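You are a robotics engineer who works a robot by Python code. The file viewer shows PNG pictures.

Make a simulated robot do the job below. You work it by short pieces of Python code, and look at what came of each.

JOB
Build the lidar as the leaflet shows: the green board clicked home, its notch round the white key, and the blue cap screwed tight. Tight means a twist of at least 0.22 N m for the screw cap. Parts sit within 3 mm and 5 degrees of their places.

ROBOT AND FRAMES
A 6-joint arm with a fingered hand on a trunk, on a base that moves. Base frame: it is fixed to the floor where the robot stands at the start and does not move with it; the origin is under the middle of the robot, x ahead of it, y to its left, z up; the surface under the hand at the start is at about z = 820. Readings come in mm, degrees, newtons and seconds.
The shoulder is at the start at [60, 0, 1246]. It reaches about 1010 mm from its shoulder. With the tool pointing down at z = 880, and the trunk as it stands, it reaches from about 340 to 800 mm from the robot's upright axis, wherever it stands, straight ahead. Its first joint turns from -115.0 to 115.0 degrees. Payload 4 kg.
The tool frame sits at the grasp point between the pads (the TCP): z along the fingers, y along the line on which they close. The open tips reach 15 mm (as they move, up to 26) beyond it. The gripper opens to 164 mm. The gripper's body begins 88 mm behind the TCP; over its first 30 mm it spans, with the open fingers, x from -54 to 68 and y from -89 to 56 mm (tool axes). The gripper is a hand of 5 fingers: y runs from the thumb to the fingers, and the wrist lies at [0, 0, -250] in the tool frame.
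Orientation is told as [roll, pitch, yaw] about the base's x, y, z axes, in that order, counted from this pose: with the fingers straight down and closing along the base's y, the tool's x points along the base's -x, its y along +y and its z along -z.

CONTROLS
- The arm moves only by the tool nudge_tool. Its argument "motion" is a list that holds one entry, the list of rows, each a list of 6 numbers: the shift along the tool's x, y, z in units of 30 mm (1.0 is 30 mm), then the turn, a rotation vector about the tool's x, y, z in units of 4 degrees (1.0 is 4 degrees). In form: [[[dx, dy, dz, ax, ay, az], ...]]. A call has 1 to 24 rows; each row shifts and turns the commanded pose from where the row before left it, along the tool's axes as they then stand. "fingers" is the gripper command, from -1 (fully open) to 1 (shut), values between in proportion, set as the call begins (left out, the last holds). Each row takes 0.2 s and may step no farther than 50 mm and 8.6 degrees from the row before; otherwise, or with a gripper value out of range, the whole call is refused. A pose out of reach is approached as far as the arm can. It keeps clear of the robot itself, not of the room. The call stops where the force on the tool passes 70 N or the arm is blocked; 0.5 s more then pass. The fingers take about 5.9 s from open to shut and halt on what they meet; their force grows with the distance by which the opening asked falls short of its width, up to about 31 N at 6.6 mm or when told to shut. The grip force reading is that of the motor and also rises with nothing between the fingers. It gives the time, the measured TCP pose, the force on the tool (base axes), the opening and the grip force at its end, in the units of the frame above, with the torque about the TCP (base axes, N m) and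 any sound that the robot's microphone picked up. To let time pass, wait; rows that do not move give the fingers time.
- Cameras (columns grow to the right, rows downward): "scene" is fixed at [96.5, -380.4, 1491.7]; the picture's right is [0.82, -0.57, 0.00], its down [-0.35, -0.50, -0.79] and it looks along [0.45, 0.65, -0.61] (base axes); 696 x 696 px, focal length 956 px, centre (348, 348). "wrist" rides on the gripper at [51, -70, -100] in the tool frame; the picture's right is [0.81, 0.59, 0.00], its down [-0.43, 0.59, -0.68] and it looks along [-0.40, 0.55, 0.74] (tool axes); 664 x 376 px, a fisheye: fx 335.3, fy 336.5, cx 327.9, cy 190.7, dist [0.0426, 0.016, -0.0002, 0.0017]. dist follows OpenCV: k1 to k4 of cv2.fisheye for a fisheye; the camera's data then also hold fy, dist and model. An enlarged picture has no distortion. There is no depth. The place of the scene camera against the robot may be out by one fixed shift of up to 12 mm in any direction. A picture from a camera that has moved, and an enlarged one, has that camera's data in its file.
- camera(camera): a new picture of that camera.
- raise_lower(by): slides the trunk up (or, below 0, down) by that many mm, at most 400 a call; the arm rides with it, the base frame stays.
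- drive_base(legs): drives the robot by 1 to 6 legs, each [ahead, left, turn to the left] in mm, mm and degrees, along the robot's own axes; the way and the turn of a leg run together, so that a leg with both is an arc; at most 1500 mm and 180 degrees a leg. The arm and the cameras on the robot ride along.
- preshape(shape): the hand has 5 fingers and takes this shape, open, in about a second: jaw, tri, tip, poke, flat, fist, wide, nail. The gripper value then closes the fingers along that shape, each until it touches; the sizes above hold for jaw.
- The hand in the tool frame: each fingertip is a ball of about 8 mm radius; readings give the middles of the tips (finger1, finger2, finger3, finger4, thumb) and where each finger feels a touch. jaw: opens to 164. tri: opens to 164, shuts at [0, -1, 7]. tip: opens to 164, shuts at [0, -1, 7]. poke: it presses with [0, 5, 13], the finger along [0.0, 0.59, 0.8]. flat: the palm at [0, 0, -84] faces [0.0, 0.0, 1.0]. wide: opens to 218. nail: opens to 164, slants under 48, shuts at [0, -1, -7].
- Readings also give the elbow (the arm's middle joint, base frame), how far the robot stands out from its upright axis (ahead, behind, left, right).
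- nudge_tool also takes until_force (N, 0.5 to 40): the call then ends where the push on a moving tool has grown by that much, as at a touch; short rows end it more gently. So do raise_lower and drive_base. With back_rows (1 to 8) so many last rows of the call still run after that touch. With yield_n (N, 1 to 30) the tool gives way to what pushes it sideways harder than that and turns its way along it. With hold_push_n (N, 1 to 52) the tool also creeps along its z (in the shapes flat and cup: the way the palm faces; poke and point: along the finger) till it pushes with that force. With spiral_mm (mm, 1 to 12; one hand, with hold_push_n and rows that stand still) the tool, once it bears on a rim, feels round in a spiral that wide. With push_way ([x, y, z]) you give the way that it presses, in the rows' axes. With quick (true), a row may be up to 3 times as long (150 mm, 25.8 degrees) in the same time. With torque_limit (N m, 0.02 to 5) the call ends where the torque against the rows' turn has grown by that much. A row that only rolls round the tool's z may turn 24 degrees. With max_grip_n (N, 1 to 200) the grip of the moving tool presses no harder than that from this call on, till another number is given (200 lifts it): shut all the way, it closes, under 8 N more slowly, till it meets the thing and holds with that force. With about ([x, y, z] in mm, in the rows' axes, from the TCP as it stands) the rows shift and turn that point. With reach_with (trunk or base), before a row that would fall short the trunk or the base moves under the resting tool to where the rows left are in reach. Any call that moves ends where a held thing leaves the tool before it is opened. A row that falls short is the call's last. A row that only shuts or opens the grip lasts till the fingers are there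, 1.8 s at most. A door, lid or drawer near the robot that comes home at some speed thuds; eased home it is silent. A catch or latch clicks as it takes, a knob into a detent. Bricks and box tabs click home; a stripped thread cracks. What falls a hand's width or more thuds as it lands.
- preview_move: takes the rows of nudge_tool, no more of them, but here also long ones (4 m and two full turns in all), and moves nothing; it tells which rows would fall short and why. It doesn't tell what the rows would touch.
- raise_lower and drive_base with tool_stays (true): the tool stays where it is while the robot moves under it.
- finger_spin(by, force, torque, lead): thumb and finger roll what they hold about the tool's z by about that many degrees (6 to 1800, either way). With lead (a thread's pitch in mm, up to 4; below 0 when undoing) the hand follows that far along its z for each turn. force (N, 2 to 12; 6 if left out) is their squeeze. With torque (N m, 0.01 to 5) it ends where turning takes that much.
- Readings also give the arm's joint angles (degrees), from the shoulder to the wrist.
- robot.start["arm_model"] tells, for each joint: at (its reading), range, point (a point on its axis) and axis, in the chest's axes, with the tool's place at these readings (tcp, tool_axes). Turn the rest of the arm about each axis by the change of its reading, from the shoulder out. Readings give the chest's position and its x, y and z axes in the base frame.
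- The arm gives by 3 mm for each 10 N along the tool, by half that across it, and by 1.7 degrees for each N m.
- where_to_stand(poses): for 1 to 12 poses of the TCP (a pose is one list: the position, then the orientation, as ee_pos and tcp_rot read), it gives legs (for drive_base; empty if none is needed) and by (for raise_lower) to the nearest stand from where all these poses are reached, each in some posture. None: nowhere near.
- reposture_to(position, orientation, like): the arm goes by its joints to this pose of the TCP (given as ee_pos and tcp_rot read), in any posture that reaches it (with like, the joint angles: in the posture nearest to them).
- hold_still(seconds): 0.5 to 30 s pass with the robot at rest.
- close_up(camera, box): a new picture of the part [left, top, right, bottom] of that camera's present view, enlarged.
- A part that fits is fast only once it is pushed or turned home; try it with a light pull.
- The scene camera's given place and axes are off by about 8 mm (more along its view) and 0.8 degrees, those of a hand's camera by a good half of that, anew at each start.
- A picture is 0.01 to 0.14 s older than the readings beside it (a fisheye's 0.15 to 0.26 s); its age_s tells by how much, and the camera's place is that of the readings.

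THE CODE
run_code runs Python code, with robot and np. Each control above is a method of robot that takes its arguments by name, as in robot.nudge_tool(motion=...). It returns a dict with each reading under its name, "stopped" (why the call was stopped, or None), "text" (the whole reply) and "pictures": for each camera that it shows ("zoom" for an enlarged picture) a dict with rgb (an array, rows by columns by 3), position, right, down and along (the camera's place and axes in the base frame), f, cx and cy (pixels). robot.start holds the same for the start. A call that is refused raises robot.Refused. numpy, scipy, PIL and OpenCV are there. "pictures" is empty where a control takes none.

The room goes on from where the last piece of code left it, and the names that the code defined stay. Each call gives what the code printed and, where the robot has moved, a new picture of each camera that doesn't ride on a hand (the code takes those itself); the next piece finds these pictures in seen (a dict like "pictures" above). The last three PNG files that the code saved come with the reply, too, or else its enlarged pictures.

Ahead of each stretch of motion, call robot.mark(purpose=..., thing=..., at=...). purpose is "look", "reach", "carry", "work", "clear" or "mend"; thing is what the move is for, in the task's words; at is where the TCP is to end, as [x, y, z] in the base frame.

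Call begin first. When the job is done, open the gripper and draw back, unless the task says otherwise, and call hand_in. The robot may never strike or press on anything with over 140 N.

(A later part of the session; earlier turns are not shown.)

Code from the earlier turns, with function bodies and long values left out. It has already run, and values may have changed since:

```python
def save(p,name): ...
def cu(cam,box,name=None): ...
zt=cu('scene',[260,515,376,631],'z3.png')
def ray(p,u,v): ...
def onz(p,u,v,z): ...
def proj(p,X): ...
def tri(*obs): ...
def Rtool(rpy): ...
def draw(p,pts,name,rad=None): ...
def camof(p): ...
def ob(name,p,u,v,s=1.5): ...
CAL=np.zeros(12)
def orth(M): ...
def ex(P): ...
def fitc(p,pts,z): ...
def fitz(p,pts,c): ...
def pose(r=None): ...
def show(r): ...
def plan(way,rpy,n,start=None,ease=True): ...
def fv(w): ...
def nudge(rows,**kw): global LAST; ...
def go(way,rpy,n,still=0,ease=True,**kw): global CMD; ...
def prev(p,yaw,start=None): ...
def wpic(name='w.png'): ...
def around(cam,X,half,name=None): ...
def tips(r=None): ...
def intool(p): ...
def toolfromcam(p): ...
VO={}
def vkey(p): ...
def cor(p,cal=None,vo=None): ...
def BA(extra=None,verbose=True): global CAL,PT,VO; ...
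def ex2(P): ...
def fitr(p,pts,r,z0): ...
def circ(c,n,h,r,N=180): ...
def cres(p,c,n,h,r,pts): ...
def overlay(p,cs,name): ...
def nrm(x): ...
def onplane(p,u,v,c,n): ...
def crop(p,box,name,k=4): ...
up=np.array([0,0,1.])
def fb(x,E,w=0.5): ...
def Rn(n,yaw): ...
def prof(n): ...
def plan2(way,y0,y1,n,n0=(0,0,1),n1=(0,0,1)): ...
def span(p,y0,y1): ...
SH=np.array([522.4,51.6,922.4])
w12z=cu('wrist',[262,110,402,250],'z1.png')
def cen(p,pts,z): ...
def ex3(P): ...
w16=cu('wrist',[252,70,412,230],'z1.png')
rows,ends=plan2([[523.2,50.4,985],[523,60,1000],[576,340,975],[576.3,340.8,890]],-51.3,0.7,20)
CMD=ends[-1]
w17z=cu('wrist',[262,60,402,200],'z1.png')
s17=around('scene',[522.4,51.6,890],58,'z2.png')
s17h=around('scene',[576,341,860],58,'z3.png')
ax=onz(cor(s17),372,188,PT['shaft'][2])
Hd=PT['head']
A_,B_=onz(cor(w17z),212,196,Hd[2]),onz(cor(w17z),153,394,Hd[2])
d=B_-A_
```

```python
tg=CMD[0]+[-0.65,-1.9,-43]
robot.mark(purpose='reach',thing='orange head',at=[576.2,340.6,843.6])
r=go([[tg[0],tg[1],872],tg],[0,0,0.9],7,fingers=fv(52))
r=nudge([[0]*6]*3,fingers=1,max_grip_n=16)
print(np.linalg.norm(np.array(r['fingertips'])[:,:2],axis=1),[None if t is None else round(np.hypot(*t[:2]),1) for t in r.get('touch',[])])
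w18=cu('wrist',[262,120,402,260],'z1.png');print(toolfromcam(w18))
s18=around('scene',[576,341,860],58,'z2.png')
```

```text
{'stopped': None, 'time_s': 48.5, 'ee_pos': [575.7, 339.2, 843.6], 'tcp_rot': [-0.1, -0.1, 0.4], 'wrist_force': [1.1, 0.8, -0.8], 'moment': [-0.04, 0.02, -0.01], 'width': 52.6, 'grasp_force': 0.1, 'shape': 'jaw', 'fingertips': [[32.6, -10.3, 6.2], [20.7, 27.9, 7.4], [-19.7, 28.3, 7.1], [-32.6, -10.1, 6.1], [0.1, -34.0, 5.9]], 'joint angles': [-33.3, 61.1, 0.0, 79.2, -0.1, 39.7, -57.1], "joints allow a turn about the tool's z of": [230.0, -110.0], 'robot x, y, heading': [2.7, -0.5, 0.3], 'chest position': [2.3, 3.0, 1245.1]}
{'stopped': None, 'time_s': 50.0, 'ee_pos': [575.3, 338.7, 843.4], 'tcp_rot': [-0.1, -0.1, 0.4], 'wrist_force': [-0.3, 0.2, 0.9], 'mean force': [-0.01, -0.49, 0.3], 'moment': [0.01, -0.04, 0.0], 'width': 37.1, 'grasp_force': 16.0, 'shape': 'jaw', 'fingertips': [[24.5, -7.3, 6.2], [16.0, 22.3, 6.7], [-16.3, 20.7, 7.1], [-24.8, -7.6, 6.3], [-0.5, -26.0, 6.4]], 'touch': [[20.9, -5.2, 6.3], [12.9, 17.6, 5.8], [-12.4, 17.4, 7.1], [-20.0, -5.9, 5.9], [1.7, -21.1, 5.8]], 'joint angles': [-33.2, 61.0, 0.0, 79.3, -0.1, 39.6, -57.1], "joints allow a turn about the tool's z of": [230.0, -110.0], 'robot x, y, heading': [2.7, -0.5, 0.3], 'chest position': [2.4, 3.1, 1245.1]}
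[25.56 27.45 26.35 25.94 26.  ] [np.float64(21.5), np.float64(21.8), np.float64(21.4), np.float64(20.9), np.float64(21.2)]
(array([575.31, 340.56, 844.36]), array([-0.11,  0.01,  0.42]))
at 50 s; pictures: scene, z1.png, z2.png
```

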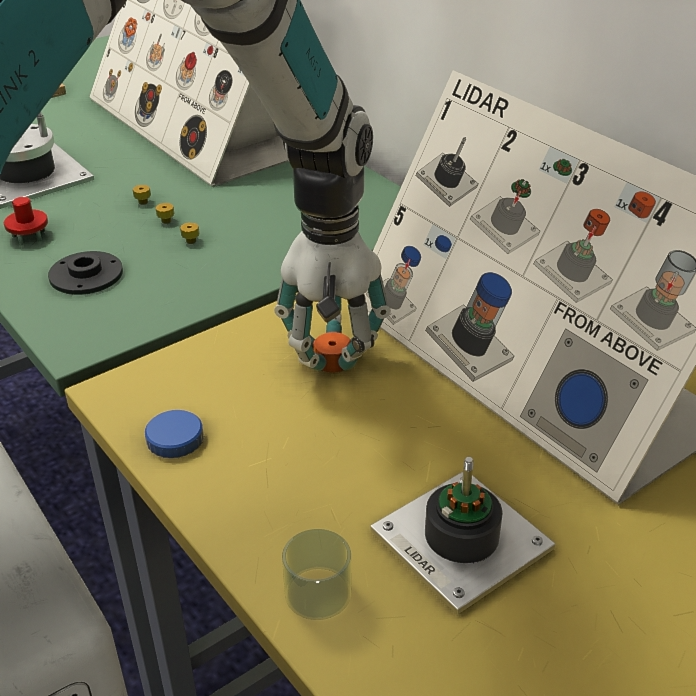

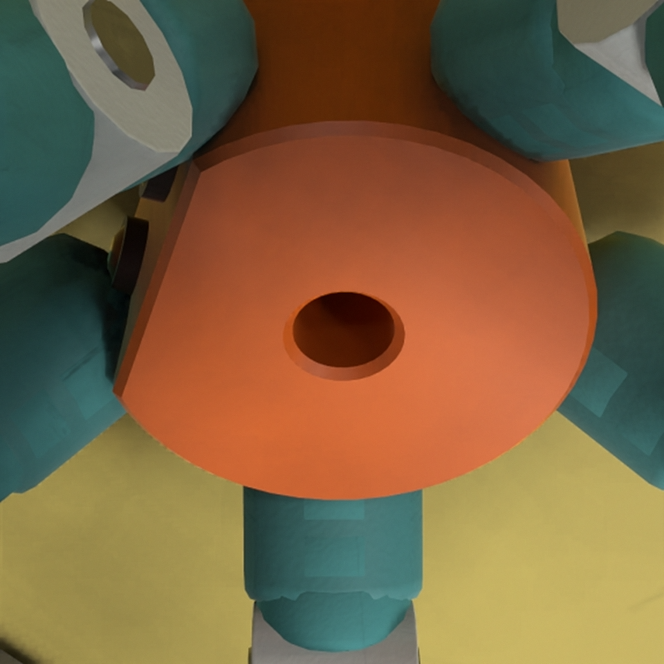

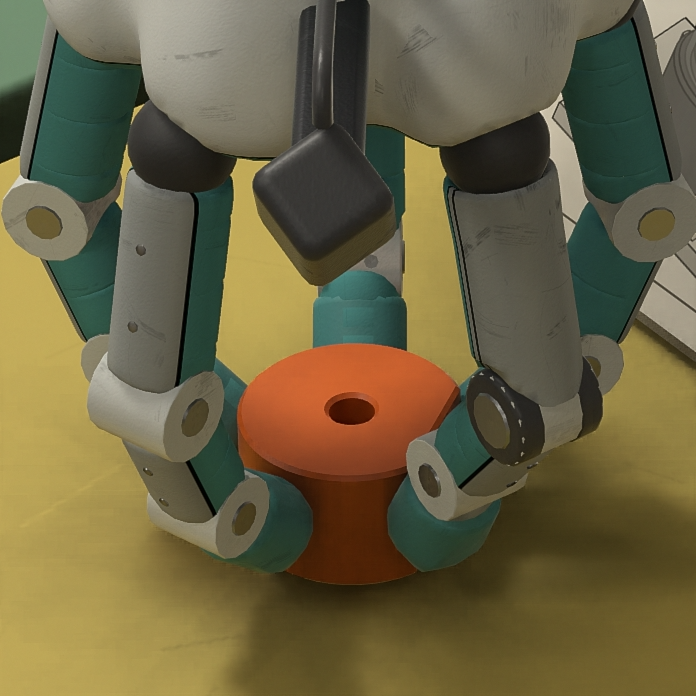

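```python
q=cor(intool(w18));hh=onz(q,344,335,-3.8);print('hole in tool',hh)
A_,B_=onz(cor(w18),201,171,848),onz(cor(w18),121,394,848);d=B_-A_;fl=np.degrees(np.arctan2(d[1],d[0]))-90;print('flat',fl)
print('board hole in tool',onz(cor(intool(w12z)),339,323,4.6))
CMD=[np.array([575.5,340.0,843.9]),Rtool([0,0,0.4])]
yaw=0.4+(-177.3-fl)
tp=np.array([522.9,50.6,0])-Rtool([0,0,yaw])@hh;tp[2]=952;print(tp,yaw)
robot.mark(purpose='carry',thing='orange head',at=list(tp))
rows,ends=plan2([[575.5,340,960],[560,250,985],[tp[0],tp[1],1010],tp],0.4,yaw,23)
print(np.array([np.r_[np.linalg.norm(e[0][:2]-SH[:2]),e[0][2]] for e in ends]).T)
r=nudge(rows);CMD=ends[-1] if not r['stopped'] else [*pose()]
w19=cu('wrist',[262,120,402,260],'z1.png');print(toolfromcam(w19))
w19b=cu('wrist',[238,0,418,180],'z2.png')
s19=around('scene',[522.4,51.6,925],58,'z3.png')
```

```text
hole in tool [ 0.46  0.48 -3.8 ]
flat -54.23958334780143
board hole in tool [0.02 0.67 4.6 ]
[522.25  50.48 952.  ] -122.66041665219858
max step 21.571231206636014 6.952565912553608
[[293.22 292.96 291.86 288.78 281.77 270.3  255.3  237.8  218.75 198.74
  178.14 157.16 135.92 114.51  92.99  71.42  49.9   30.46  15.26   4.99
    0.13   1.06   1.13]
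 [846.92 854.25 865.85 881.5  900.49 918.72 934.17 946.76 956.85 964.9
  971.3  976.29 980.06 982.67 984.1  984.22 982.69 979.15 973.69 966.52
  959.04 953.8  952.  ]]
{'stopped': None, 'time_s': 55.1, 'ee_pos': [526.7, 49.8, 951.3], 'tcp_rot': [0.3, -0.3, -122.0], 'wrist_force': [0.0, 1.3, -0.3], 'moment': [0.03, 0.01, -0.02], 'width': 37.2, 'grasp_force': 16.2, 'shape': 'jaw', 'fingertips': [[24.5, -7.3, 6.2], [16.1, 21.5, 5.4], [-15.4, 20.8, 5.9], [-25.0, -6.8, 5.5], [-0.5, -26.0, 6.4]], 'touch': [[21.2, -6.4, 5.2], [13.0, 17.8, 6.3], [-11.8, 18.0, 7.0], [-20.7, -5.5, 5.8], [0.2, -20.7, 6.3]], 'joint angles': [-6.1, 31.8, 0.0, 116.1, -0.7, 31.8, 38.7], "joints allow a turn about the tool's z of": [130.0, -210.0], 'robot x, y, heading': [2.7, -0.5, 0.3], 'chest position': [2.1, 1.5, 1245.7]}
(array([525.55,  51.5 , 951.81]), array([   0.3 ,   -0.28, -121.96]))
at 55 s; pictures: scene, z1.png, z2.png, z3.png
```

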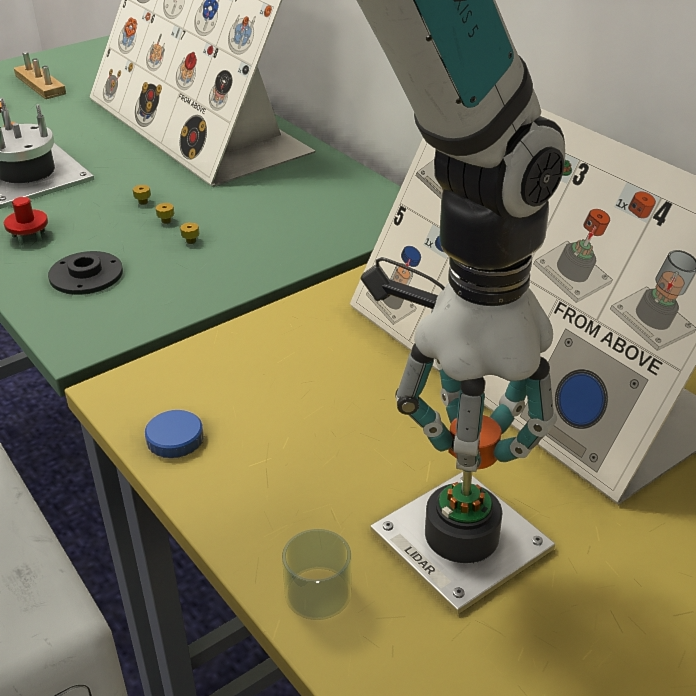

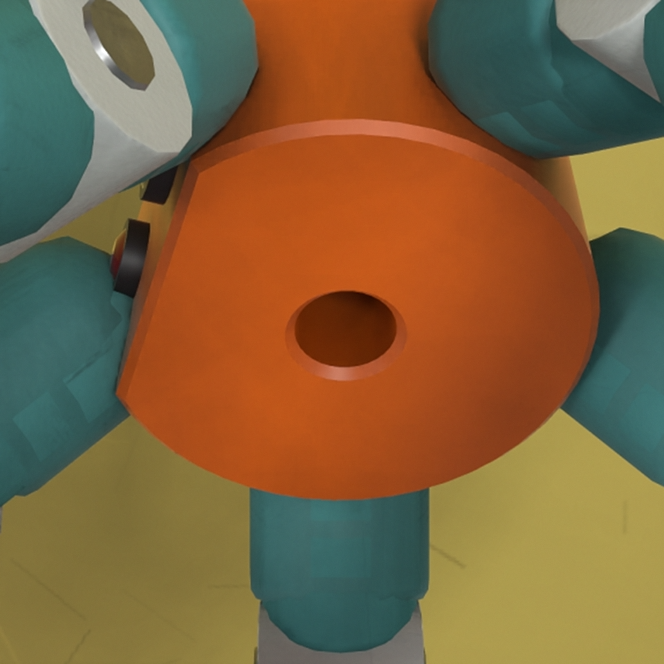

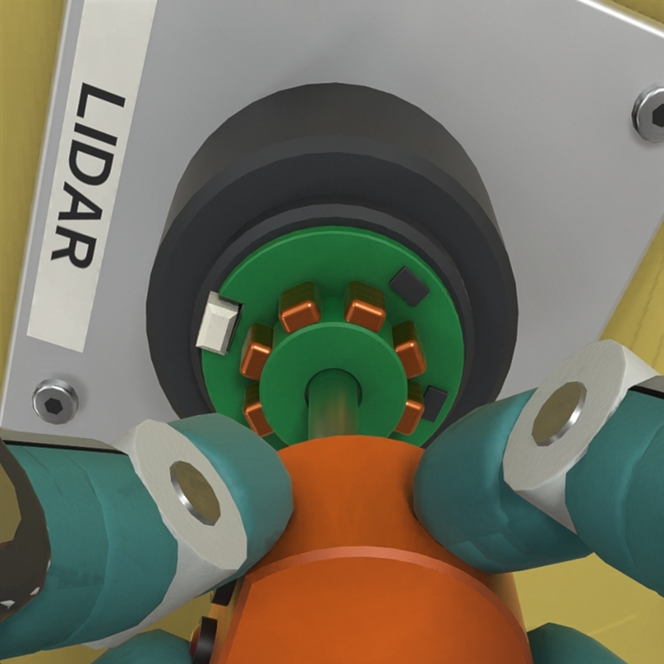

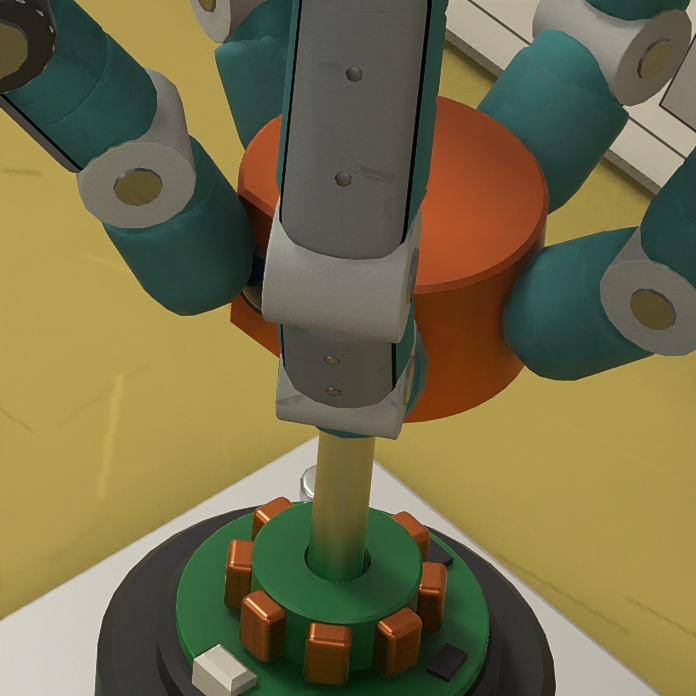

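```python
ob('s1',w19b,*(55,405),1.5) if False else None
print(proj(cor(w19b),[PT['s1'],PT['s3'],PT['s4']]))
ob('s4',w19b,54,405,1.5);ob('s3',w19b,662,117,2.5)
ob('hubB',w19b,*cen(w19b,[(262,395),(405,395),(333,326),(283,346),(384,346)],883.3),1.5)
ob('hubB',s17,*cen(s17,[(273,385),(436,386),(354,446),(300,430),(410,430)],883.3),2)
ob('head2',w19,346,334,2)
ob('head2',s19,*cen(s19,[(243,175),(275,122),(450,104),(510,136),(542,195),(510,256),(440,282)],955.5),3)
def ex4(P): return ex3(P)+list((P['hubB']-P['shaft'])[:2]/0.2)
sol=BA(ex4,verbose=False);print(CAL,sol.cost,{k:PT[k] for k in('head2','hubB','shaft','plat')},VO[vkey(w19)])
h=PT['head2']
print('bottom',fitc(s19,[(231,320),(430,420),(480,402),(520,368),(275,361)][0:4],h[2]-26.2),fitc(w19b,[(278,452),(355,435),(425,449)],h[2]-26.2))
overlay(s19,[circ(h,up,hh_,r,500) for hh_,r in((0,20.4),(-26.2,21.2))]+[circ(PT['shaft'],up,hh_,3.9,100) for hh_ in (0,-39.7)],'z1.png')
overlay(w19b,[circ(h,up,hh_,r,500) for hh_,r in((0,20.4),(-26.2,21.2))]+[circ(PT['shaft'],up,hh_,3.9,100) for hh_ in (0,-39.7)],'z2.png')
A_,B_=onz(cor(w19),199,171,h[2]),onz(cor(w19),124,396,h[2]);d=B_-A_;print('flat',np.degrees(np.arctan2(d[1],d[0]))-90)
```

```text
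[[146.35 -86.35]
 [654.7  122.75]
 [ 50.11 414.14]]
circle (array([523.51,  52.72]), np.float64(11.95), 0.04)
circle (array([522.63,  51.24]), np.float64(11.84), 0.26)
circle (array([525.78,  50.12]), np.float64(20.26), 0.27)
[ 8.56 -1.02  7.03  0.45 -0.55  0.22 -2.79 -1.69 -1.65  0.02  0.31  0.1 ] 44.02108260329334 {'head2': array([526.13,  50.44, 955.16]), 'hubB': array([522.97,  51.52, 883.12]), 'shaft': array([522.86,  51.53, 922.69]), 'plat': array([522.82,  51.56, 869.02])} [-0.45 -0.66  0.28 -0.05  0.01  0.02]
bottom (array([527.36,  51.54]), np.float64(21.12), 0.09) (array([526.37,  50.16]), np.float64(20.9), 0.0)
flat -175.42830042506012
at 55 s; pictures: z1.png, z2.png
```

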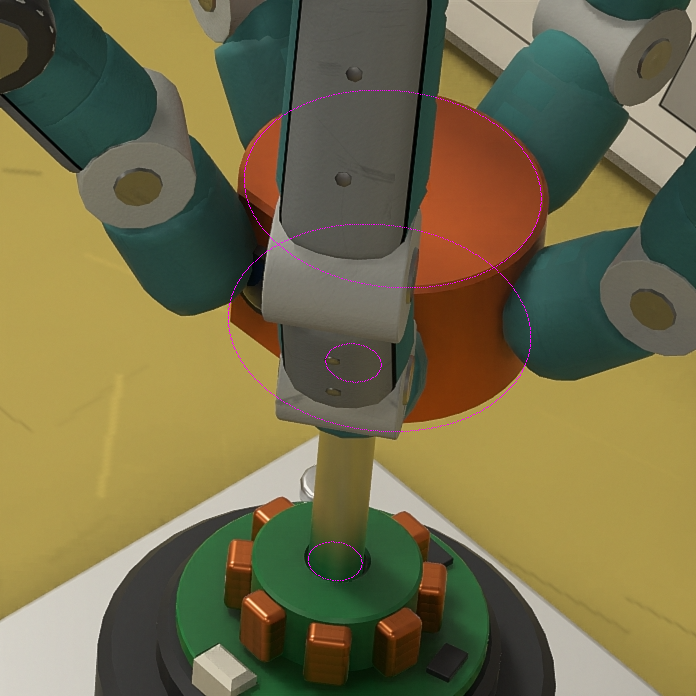

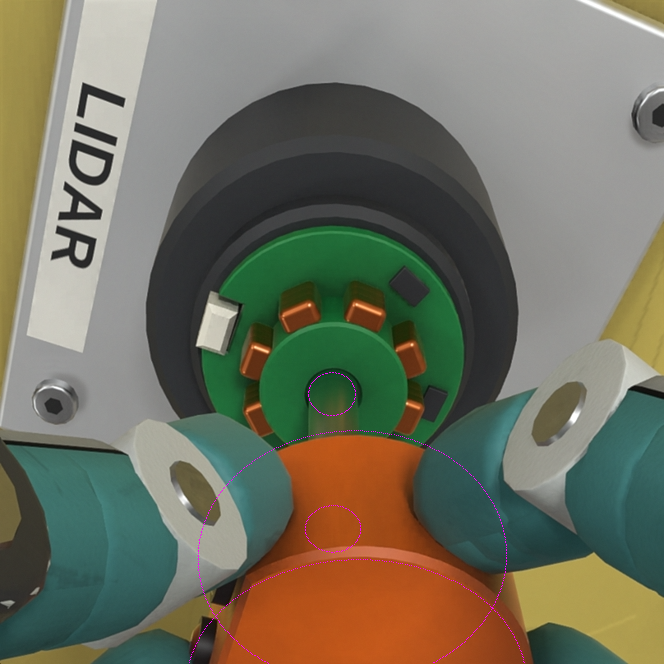

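```python
CMD=[np.array([526.0,50.6,951.5]),Rtool([0.3,-0.3,-122.0])]
xy=CMD[0][:2]+[-3.3,1.0]
robot.mark(purpose='carry',thing='orange head',at=[*xy,904.5])
rows=plan([[*xy,950],[*xy,947]],[0,0,-123.7],3,ease=False)[0]+[[0,0,2/30,0,0,0]]*4+[[0,0,4.6/30,0,0,0]]*7+[[0,0,1.2/30,0,0,0]]*6
r=nudge(rows,until_force=6)
w20=cu('wrist',[252,110,412,270],'z1.png');print(toolfromcam(w20))
s20=around('scene',[522.4,51.6,900],58,'z2.png')
```

```text
{'stopped': "stopped in row 20: the force on the tool changed by as much as was asked; the commanded pose now lies on the row's line, as far along as the tool got", 'time_s': 59.5, 'ee_pos': [521.5, 49.9, 905.2], 'tcp_rot': [-0.3, 0.1, -123.7], 'wrist_force': [0.0, -1.0, 0.6], 'moment': [-0.01, -0.02, -0.02], 'width': 36.7, 'grasp_force': 16.0, 'shape': 'jaw', 'fingertips': [[24.5, -7.3, 6.2], [15.8, 22.3, 6.6], [-15.4, 21.5, 7.3], [-24.0, -7.6, 6.1], [-0.5, -26.0, 6.4]], 'touch': [[21.2, -6.6, 6.1], [13.9, 18.8, 5.9], [-11.4, 17.5, 6.7], [-19.7, -5.5, 5.1], [0.6, -20.2, 5.5]], 'joint angles': [-6.0, 38.0, 0.0, 115.3, 0.5, 26.7, 39.4], "joints allow a turn about the tool's z of": [130.0, -210.0], 'robot x, y, heading': [2.7, -0.5, 0.3], 'chest position': [2.0, 1.4, 1245.6], 'stopped in row 20': "the force on the tool changed by as much as was asked; the commanded pose now lies on the row's line, as far along as the tool got"}
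(array([523.06,  52.39, 904.17]), array([  -0.18,    0.02, -123.8 ]))
at 59 s; pictures: scene, z1.png, z2.png
```

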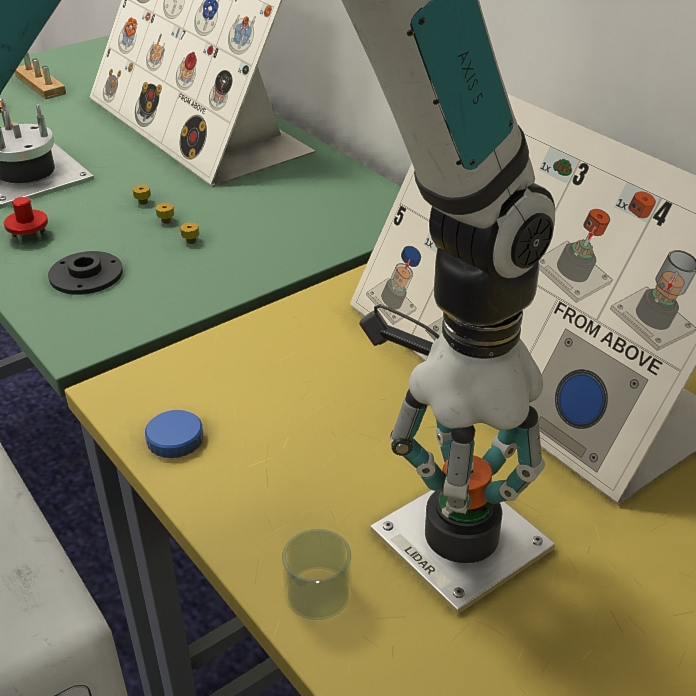

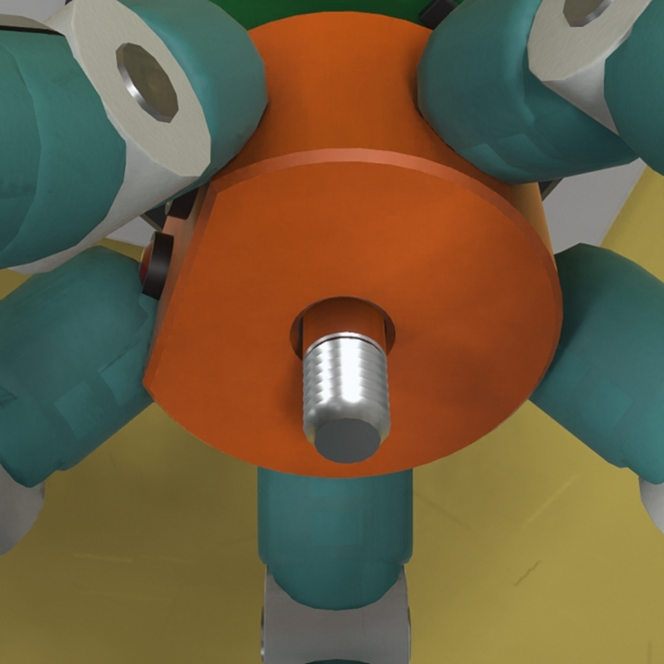

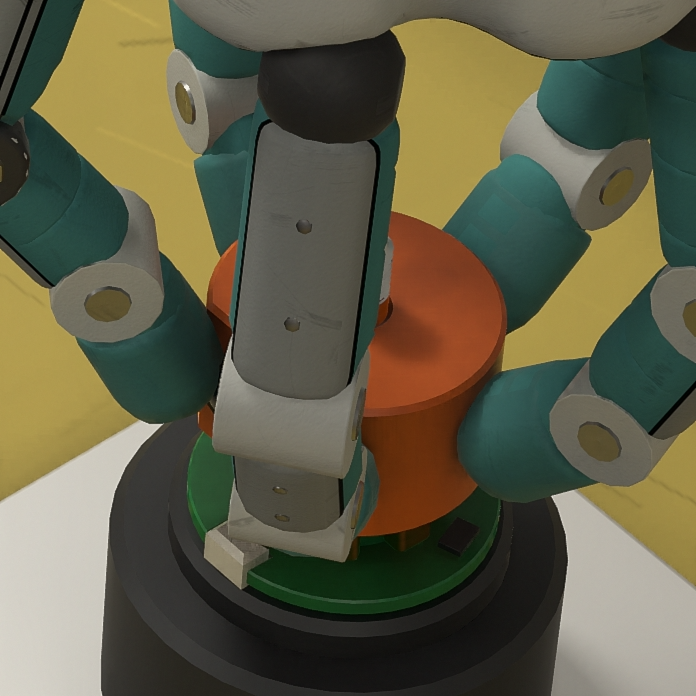

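```python
zt0=PT['scr'][2]-0.5
tb=fitc(zt,[(150,490),(548,480),(345,630),(350,312),(200,579),(500,573)],zt0);tt=fitz(zt,[(133,245),(547,238),(342,84),(340,399)],tb[0]);print(zt0,tb,tt)
CMD=[np.array([522.5,51.4,904.5]),Rtool([-0.2,0.05,-123.7])]
robot.mark(purpose='clear',thing='orange head',at=[522.5,51.4,904.5])
r=nudge([[0]*6],fingers=fv(52))
tx,ty=tb[0]
robot.mark(purpose='reach',thing='clear tube',at=[tx,ty,902])
rows,ends=plan2([[522.5,51.4,975],[505,54,985],[tx,ty,975],[tx,ty,902]],-123.7,-81,16)
print(np.array([np.r_[np.linalg.norm(e[0][:2]-SH[:2]),e[0][2]] for e in ends]).T)
r=nudge(rows,fingers=fv(74));CMD=ends[-1]
w21=cu('wrist',[232,30,432,230],'z1.png');print(toolfromcam(w21))
s21=around('scene',[522.4,51.6,900],58,'z2.png')
s21t=around('scene',[tx,ty,870],65,'z3.png')
```

```text
821.263184821942 (array([383.2 ,  76.59]), np.float64(28.6), 0.18) (np.float64(870.8), (array([383.22,  76.58]), np.float64(28.5), 0.25))
{'stopped': None, 'time_s': 60.8, 'ee_pos': [521.7, 50.5, 905.5], 'tcp_rot': [-0.3, 0.0, -123.8], 'wrist_force': [-0.5, 0.2, -0.4], 'mean force': [0.68, -0.07, 0.7], 'moment': [0.03, 0.0, 0.0], 'width': 52.9, 'grasp_force': 0.1, 'shape': 'jaw', 'fingertips': [[33.1, -10.7, 6.1], [20.7, 28.2, 5.9], [-20.3, 27.5, 6.0], [-31.5, -9.8, 6.6], [0.3, -34.0, 6.2]], 'joint angles': [-6.0, 37.9, 0.0, 115.5, 0.5, 26.6, 39.3], "joints allow a turn about the tool's z of": [130.0, -210.0], 'robot x, y, heading': [2.7, -0.5, 0.3], 'chest position': [2.1, 1.5, 1245.7]}
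max step 18.72371091462098 3.6173667490293036
[[  0.22   0.2    1.15   5.35  16.31  33.16  51.75  70.37  88.44 105.52
  120.89 132.53 138.59 140.88 141.39 141.43]
 [907.78 915.74 928.34 945.11 960.06 967.92 969.77 967.78 962.87 955.22
  944.56 931.46 919.26 909.78 903.95 902.  ]]
{'stopped': None, 'time_s': 64.4, 'ee_pos': [383.5, 75.5, 902.5], 'tcp_rot': [-0.1, 0.1, -81.4], 'wrist_force': [0.3, 0.5, 0.1], 'moment': [-0.01, -0.05, -0.05], 'width': 74.0, 'grasp_force': 0.0, 'shape': 'jaw', 'fingertips': [[41.3, -14.0, 6.2], [25.8, 35.4, 5.8], [-26.9, 35.5, 5.5], [-42.5, -14.2, 5.7], [0.2, -46.3, 7.2]], 'joint angles': [-13.0, 28.1, 0.0, 138.7, 0.7, 13.1, 3.7], "joints allow a turn about the tool's z of": [170.0, -170.0], 'robot x, y, heading': [2.7, -0.5, 0.3], 'chest position': [1.8, 1.9, 1245.2]}
(array([382.87,  78.72, 902.2 ]), array([  0.01,   0.13, -81.35]))
at 64 s; pictures: scene, z1.png, z2.png, z3.png
```

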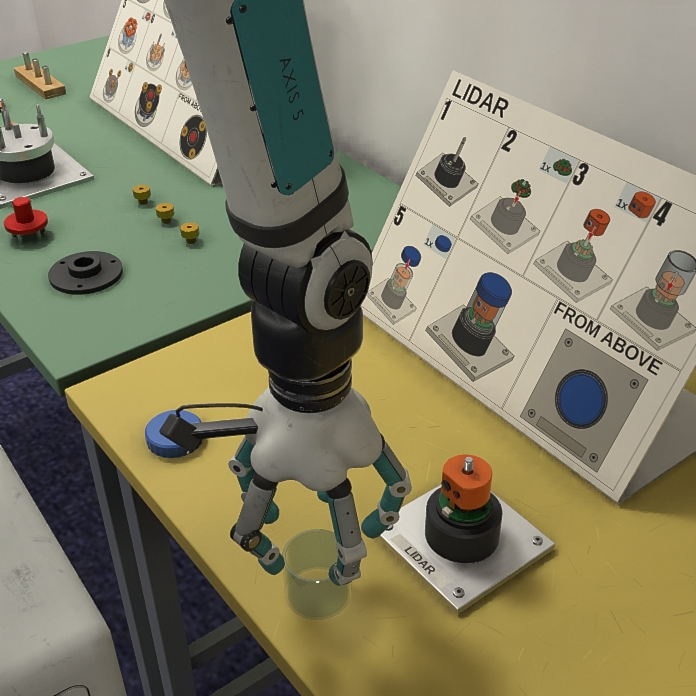

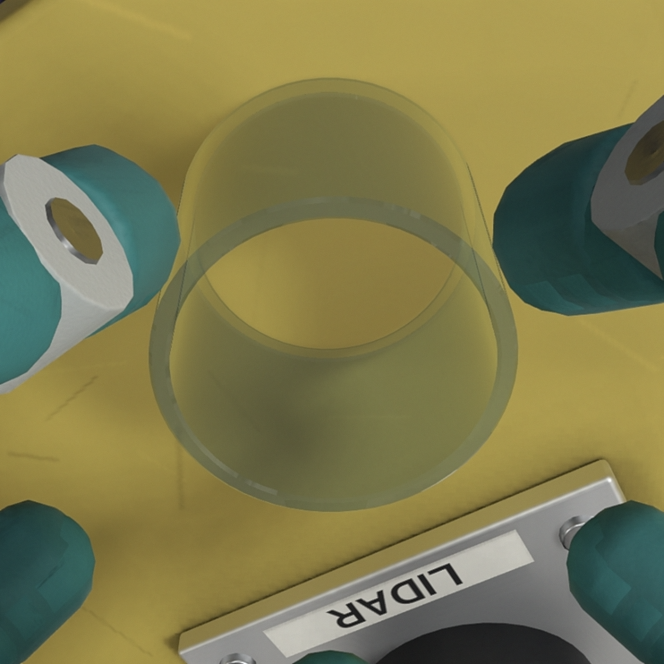

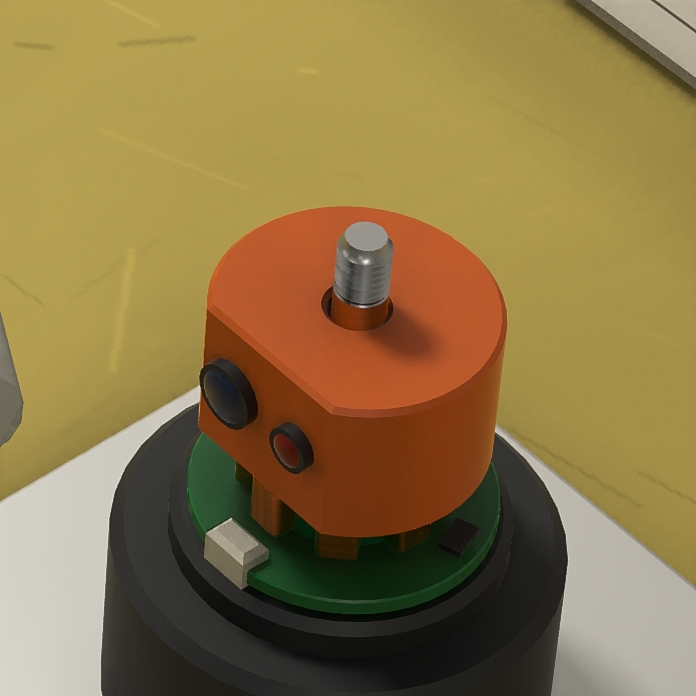

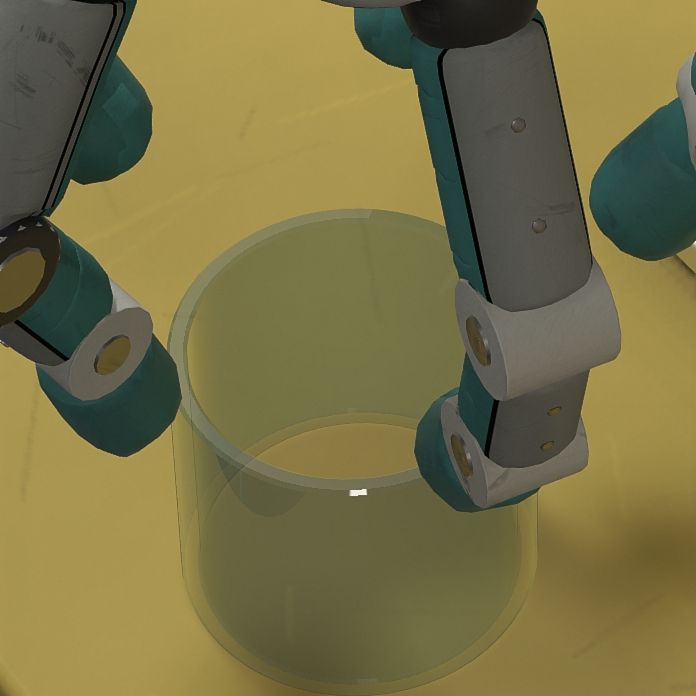

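```python
A_,B_=onz(cor(s21),213,300,908.5),onz(cor(s21),333,406,908.5);d=B_-A_;print('flat',np.degrees(np.arctan2(d[1],d[0]))-90)
tw=fitc(w21,[(149,360),(518,358),(333,197),(333,512)],870.8);print(tw,fitc(w21,[(330,78),(200,150),(460,152),(333,359)],821.3))
off=tw[0]-toolfromcam(w21)[0][:2];print(off)
assert np.linalg.norm(off)<5
tg=np.r_[CMD[0][:2]+0.7*off,863]
robot.mark(purpose='reach',thing='clear tube',at=list(tg))
r=go([[tg[0],tg[1],890],tg],[0,0,-81],7,fingers=fv(68))
r=nudge([[0]*6]*2,fingers=1,max_grip_n=12)
print(np.linalg.norm(np.array(r['fingertips'])[:,:2],axis=1),[None if t is None else round(np.hypot(*t[:2]),1) for t in r.get('touch',[])])
w22=cu('wrist',[222,60,442,280],'z1.png');print(toolfromcam(w22))
s22=around('scene',[tx,ty,855],65,'z2.png')
```

```text
flat -179.10799423522093
(array([381.67,  80.05]), np.float64(28.19), 0.01) (array([382.37,  79.72]), np.float64(28.15), 0.02)
[-1.2   1.34]
{'stopped': None, 'time_s': 66.1, 'ee_pos': [382.6, 77.2, 863.6], 'tcp_rot': [-0.1, 0.1, -81.4], 'wrist_force': [0.3, 0.3, -0.3], 'moment': [0.01, 0.0, 0.03], 'width': 68.3, 'grasp_force': 0.1, 'shape': 'jaw', 'fingertips': [[38.8, -13.6, 6.2], [24.8, 34.4, 5.4], [-25.3, 34.0, 7.6], [-39.8, -13.8, 5.7], [-0.6, -41.1, 6.9]], 'joint angles': [-13.2, 35.6, 0.0, 136.8, 1.3, 7.5, 3.3], "joints allow a turn about the tool's z of": [170.0, -180.0], 'robot x, y, heading': [2.7, -0.5, 0.3], 'chest position': [1.9, 1.9, 1245.2]}
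{'stopped': None, 'time_s': 67.7, 'ee_pos': [382.5, 77.2, 863.6], 'tcp_rot': [-0.1, 0.1, -81.4], 'wrist_force': [0.1, 0.6, 0.7], 'mean force': [0.12, 0.02, -0.16], 'moment': [-0.01, -0.01, -0.01], 'width': 52.7, 'grasp_force': 12.3, 'shape': 'jaw', 'fingertips': [[31.7, -9.9, 5.6], [19.7, 27.5, 6.0], [-20.3, 28.1, 5.7], [-33.1, -11.2, 5.8], [-0.2, -33.1, 6.2]], 'touch': [[27.3, -7.7, 5.7], [17.3, 24.1, 6.4], [-18.0, 23.5, 6.3], [-27.8, -10.2, 6.0], [0.8, -27.9, 5.5]], 'joint angles': [-13.2, 35.6, 0.0, 136.8, 1.3, 7.5, 3.3], "joints allow a turn about the tool's z of": [170.0, -180.0], 'robot x, y, heading': [2.7, -0.5, 0.3], 'chest position': [1.9, 1.9, 1245.2]}
[33.21 33.83 34.67 34.94 33.1 ] [np.float64(28.4), np.float64(29.7), np.float64(29.6), np.float64(29.6), np.float64(27.9)]
(array([380.82,  78.26, 864.36]), array([ -0.01,   0.03, -81.4 ]))
at 68 s; pictures: scene, z1.png, z2.png
```

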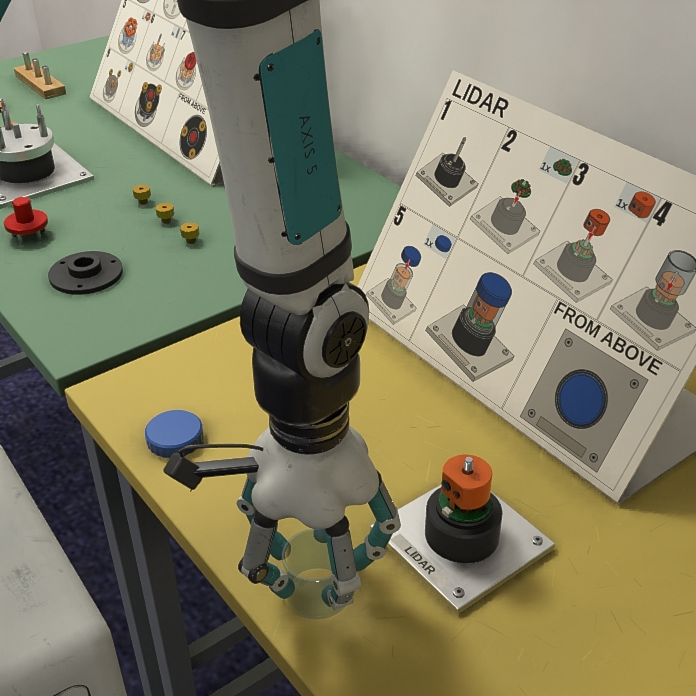

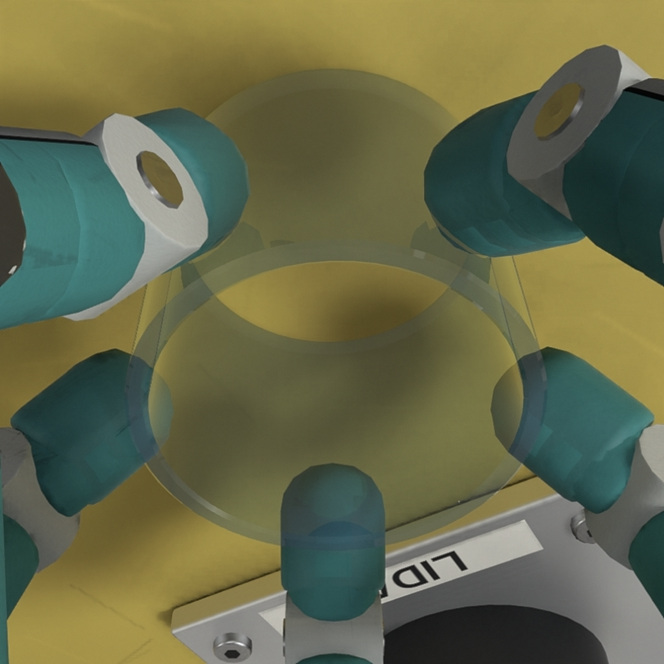

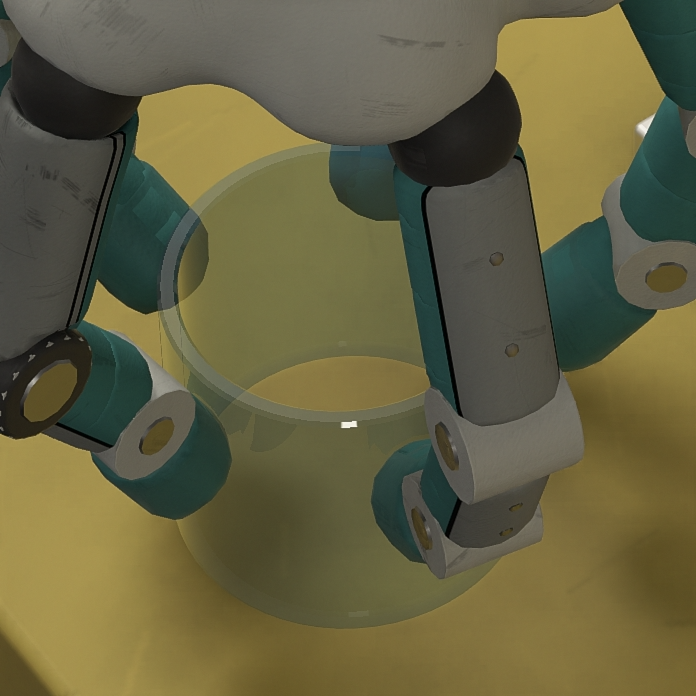

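```python
th=fitc(intool(w22),[(125,400),(547,400),(335,241),(220,522),(450,520)],-6.8);print(th)
tp=np.r_[np.array([522.6,50.3])-(Rtool([0,0,-45])@np.r_[th[0],0])[:2],957]
robot.mark(purpose='carry',thing='clear tube',at=list(tp))
p0=CMD[0]
rows,ends=plan2([[p0[0],p0[1],985],[410,72,1020],[tp[0],tp[1],1025],tp],-81,-45,18)
print(np.array([np.r_[np.linalg.norm(e[0][:2]-SH[:2]),e[0][2]] for e in ends]).T)
r=nudge(rows);CMD=ends[-1] if not r['stopped'] else [*pose()]
w23=cu('wrist',[202,0,462,260],'z1.png');print(toolfromcam(w23))
s23=around('scene',[522.4,51.6,915],65,'z2.png')
```

```text
(array([-0.25,  0.84]), np.float64(28.59), 0.15)
max step 20.33104301459841 2.7128104939994535
[[ 142.41  142.33  141.97  140.91  138.37  133.83  126.44  115.3   100.15
    81.85   61.91   41.7    22.78    9.95    3.64    1.96    1.82    1.81]
 [ 866.16  873.85  886.04  902.73  922.9   942.71  961.63  978.58  992.04
  1000.77 1004.4  1002.88  995.76  984.93  973.59  964.5   958.88  957.  ]]
{'stopped': None, 'time_s': 71.8, 'ee_pos': [520.8, 48.7, 956.8], 'tcp_rot': [-0.1, 0.0, -45.4], 'wrist_force': [-0.1, 0.4, -0.1], 'moment': [0.0, 0.02, -0.01], 'width': 52.7, 'grasp_force': 12.1, 'shape': 'jaw', 'fingertips': [[31.7, -9.9, 5.6], [19.7, 27.5, 6.0], [-20.3, 28.1, 5.7], [-33.1, -11.2, 5.8], [-0.2, -33.1, 6.2]], 'touch': [[27.0, -8.6, 6.0], [17.1, 24.2, 5.9], [-18.3, 24.7, 6.3], [-28.1, -11.0, 6.0], [-0.4, -28.0, 6.5]], 'joint angles': [-5.9, 30.6, 0.0, 117.2, 0.4, 32.2, -39.1], "joints allow a turn about the tool's z of": [210.0, -130.0], 'robot x, y, heading': [2.7, -0.5, 0.3], 'chest position': [2.2, 1.7, 1245.2]}
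(array([520.1 ,  50.94, 958.52]), array([  0.13,   0.15, -45.37]))
at 72 s; pictures: scene, z1.png, z2.png
```

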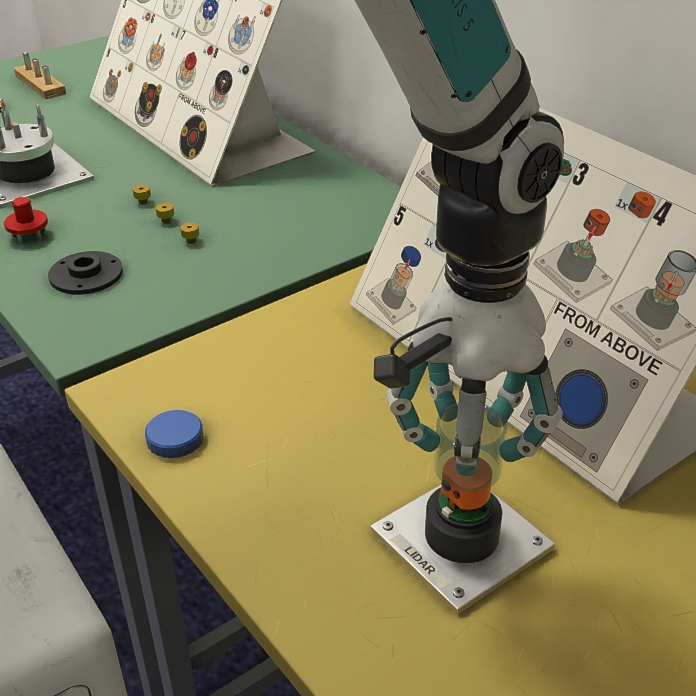

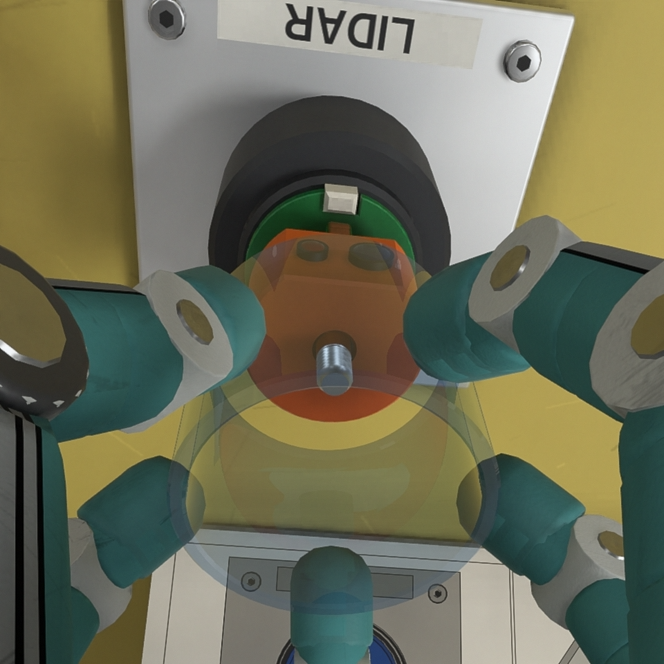

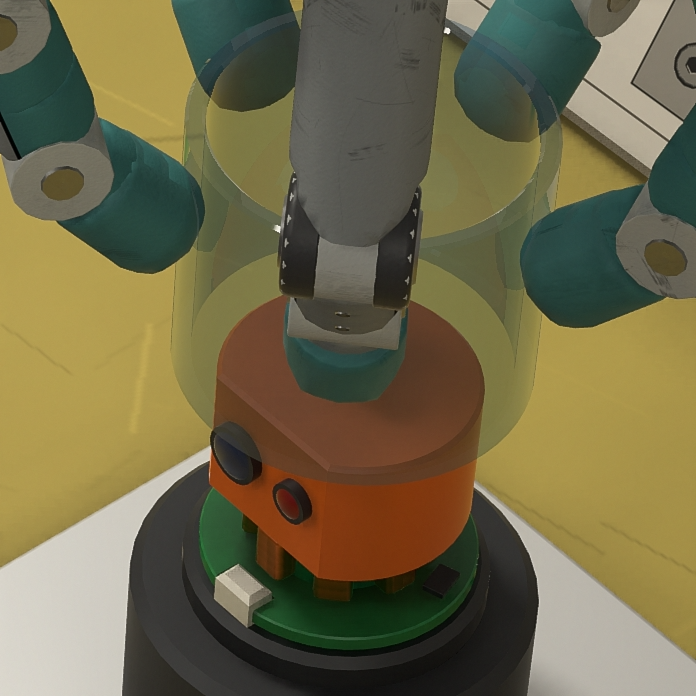

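```python
print('shaft in wrist',onz(cor(w23),335,383,922.7))
for z in (914,915,916):
    print(z,fitc(w23,[(333,235),(270,247),(400,250),(232,273),(436,276)],z),fitc(w23,[(333,451),(250,423),(420,421)],z),fitc(s23,[(171,345),(535,365),(345,485),(210,428),(480,458),(280,474),(410,481)],z))
for z in (963.5,964.5,965.5):
    print(z,fitc(w23,[(168,495),(499,495),(334,372),(240,594),(430,594)],z),fitc(s23,[(185,110),(563,130),(240,30),(500,51),(270,228),(450,236)],z))
```

```text
shaft in wrist [523.25  52.9  922.7 ]
914 (array([524.51,  52.35]), np.float64(30.84), 0.08) (array([521.44,  52.9 ]), np.float64(28.1), 0.0) (array([522.03,  51.1 ]), np.float64(28.86), 0.3)
915 (array([523.87,  52.22]), np.float64(30.63), 0.08) (array([520.83,  52.77]), np.float64(27.91), 0.0) (array([521.31,  50.35]), np.float64(28.81), 0.3)
916 (array([523.24,  52.1 ]), np.float64(30.41), 0.08) (array([520.22,  52.65]), np.float64(27.72), 0.0) (array([520.59,  49.6 ]), np.float64(28.76), 0.3)
963.5 (array([523.41,  51.95]), np.float64(29.41), 0.32) (array([521.51,  51.49]), np.float64(28.43), 0.8)
964.5 (array([522.46,  51.77]), np.float64(29.1), 0.32) (array([520.72,  50.67]), np.float64(28.38), 0.8)
965.5 (array([521.52,  51.58]), np.float64(28.79), 0.31) (array([519.93,  49.85]), np.float64(28.32), 0.8)
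at 72 s; pictures: none, as the robot has not moved
```

```python
xy=CMD[0][:2]+[1.6,1.05]
robot.mark(purpose='carry',thing='clear tube',at=[522.4,50.9,903.5])
rows=plan([[*xy,954]],[0,0,-45],1,ease=False)[0]+[[0,0,4.9/30,0,0,0]]*8+[[0,0,1.7/30,0,0,0]]*9
r=nudge(rows,until_force=6)
w24=cu('wrist',[202,30,462,290],'z1.png');print(toolfromcam(w24))
s24=around('scene',[522.4,51.6,890],65,'z2.png')
```

```text
{'stopped': "stopped in row 18: the force on the tool changed by as much as was asked; the commanded pose now lies on the row's line, as far along as the tool got", 'time_s': 75.9, 'ee_pos': [523.3, 50.5, 904.1], 'tcp_rot': [-0.1, 0.0, -45.4], 'wrist_force': [-0.9, 0.9, 1.6], 'moment': [0.0, 0.02, -0.04], 'width': 53.6, 'grasp_force': 11.9, 'shape': 'jaw', 'fingertips': [[31.5, -11.2, 6.1], [19.7, 26.4, 5.8], [-20.3, 28.1, 5.7], [-33.1, -11.2, 5.8], [-0.2, -33.1, 6.2]], 'touch': [[26.7, -9.0, 5.7], [17.3, 24.5, 5.3], [-17.8, 24.1, 5.2], [-27.8, -9.6, 6.2], [-0.3, -28.4, 6.2]], 'joint angles': [-6.0, 38.1, 0.0, 115.2, 0.3, 26.7, -38.9], "joints allow a turn about the tool's z of": [210.0, -130.0], 'robot x, y, heading': [2.7, -0.5, 0.3], 'chest position': [2.2, 1.8, 1245.1], 'stopped in row 18': "the force on the tool changed by as much as was asked; the commanded pose now lies on the row's line, as far along as the tool got"}
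(array([522.81,  52.18, 904.43]), array([  0.06,   0.16, -45.38]))
at 76 s; pictures: scene, z1.png, z2.png
```

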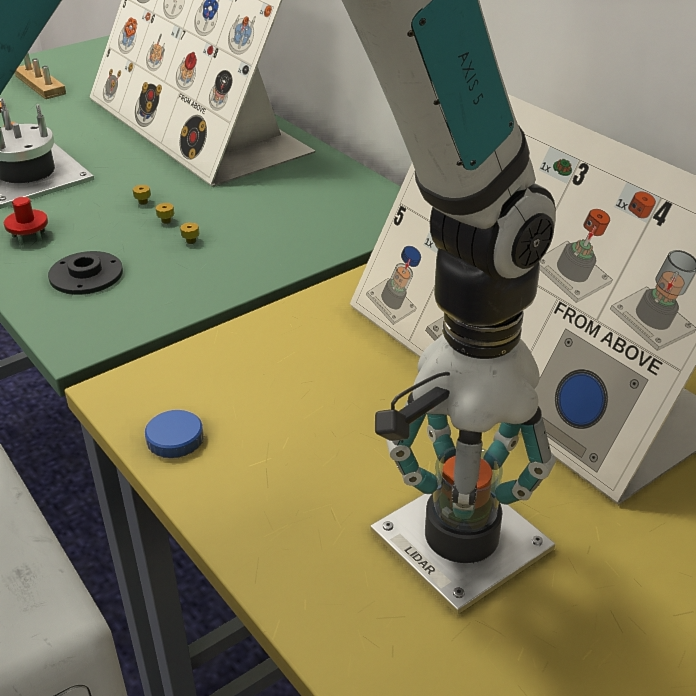

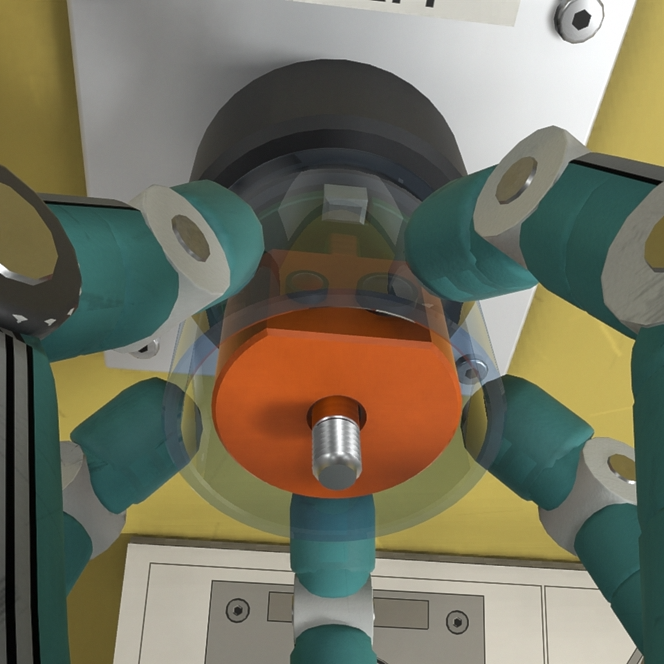

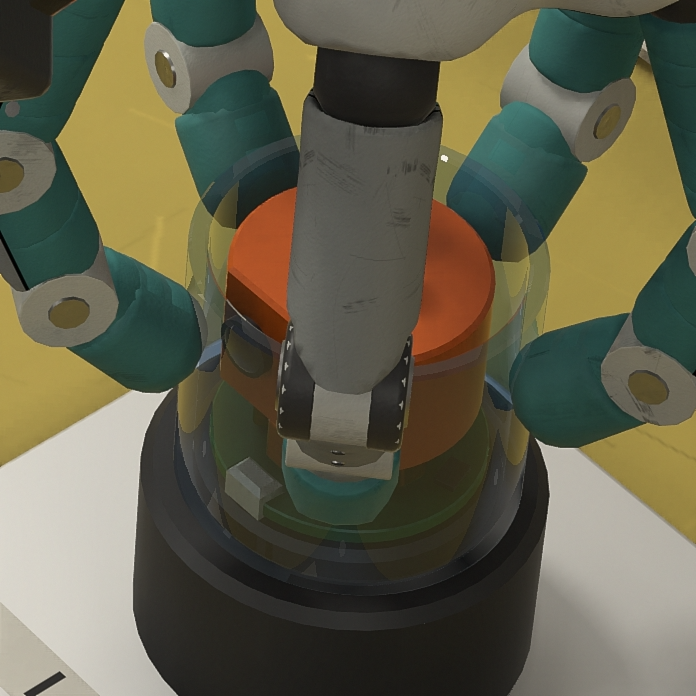

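```python
CMD=[np.array([523.0,51.0,904.0]),Rtool([-0.05,0.05,-45.3])]
robot.mark(purpose='clear',thing='clear tube',at=[523,51,904])
r=nudge([[0]*6],fingers=fv(74))
cp=PT['cap'];print(cp)
robot.mark(purpose='reach',thing='blue cap',at=[cp[0],cp[1],875])
rows,ends=plan2([[523,51,985],[515,65,995],[cp[0],cp[1],970],[cp[0],cp[1],875]],-45.3,25,20)
print(np.array([np.r_[np.linalg.norm(e[0][:2]-SH[:2]),e[0][2]] for e in ends]).T)
r=nudge(rows);CMD=ends[-1]
w25=cu('wrist',[232,30,432,230],'z1.png');print(toolfromcam(w25))
s25=around('scene',[522.4,51.6,895],58,'z2.png')
s25c=around('scene',[cp[0],cp[1],850],58,'z3.png')
```

```text
{'stopped': None, 'time_s': 77.3, 'ee_pos': [523.4, 50.4, 903.7], 'tcp_rot': [-0.1, 0.1, -45.4], 'wrist_force': [0.3, 0.9, 0.7], 'mean force': [-0.65, 0.36, 0.81], 'moment': [0.01, -0.01, -0.03], 'width': 74.9, 'grasp_force': 0.1, 'shape': 'jaw', 'fingertips': [[42.0, -13.8, 6.5], [27.6, 36.7, 6.1], [-27.3, 35.6, 7.0], [-42.6, -14.7, 6.2], [0.2, -44.7, 6.9]], 'joint angles': [-6.0, 38.1, 0.0, 115.3, 0.5, 26.6, -39.0], "joints allow a turn about the tool's z of": [210.0, -130.0], 'robot x, y, heading': [2.7, -0.5, 0.3], 'chest position': [1.9, 1.0, 1245.4]}
[369.7  325.56 837.78]
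max step 26.94533549440625 4.782312925170077
[[  0.83   0.61   0.99   8.04  27.68  53.7   80.58 107.5  134.3  160.9
  187.25 213.24 238.7  263.3  284.44 299.64 308.73 312.63 313.57 313.64]
 [907.77 916.93 931.39 949.88 965.31 972.   973.74 972.79 970.   965.73
  960.06 952.95 944.15 933.18 920.44 907.17 894.4  883.91 877.24 875.  ]]
{'stopped': None, 'time_s': 81.9, 'ee_pos': [371.0, 325.3, 876.6], 'tcp_rot': [0.1, -0.1, 25.1], 'wrist_force': [0.6, 0.0, -0.2], 'moment': [-0.04, -0.01, -0.01], 'width': 74.9, 'grasp_force': 0.1, 'shape': 'jaw', 'fingertips': [[42.0, -13.8, 6.5], [27.6, 36.7, 6.1], [-27.3, 35.6, 7.0], [-42.6, -14.7, 6.2], [0.2, -44.7, 6.9]], 'joint angles': [-46.1, 40.5, 0.0, 117.5, 0.2, 21.6, -69.2], "joints allow a turn about the tool's z of": [240.0, -100.0], 'robot x, y, heading': [2.7, -0.5, 0.3], 'chest position': [1.1, 2.8, 1246.2]}
(array([370.66, 326.46, 877.45]), array([ 0.12, -0.23, 25.28]))
at 82 s; pictures: scene, z1.png, z2.png, z3.png
```

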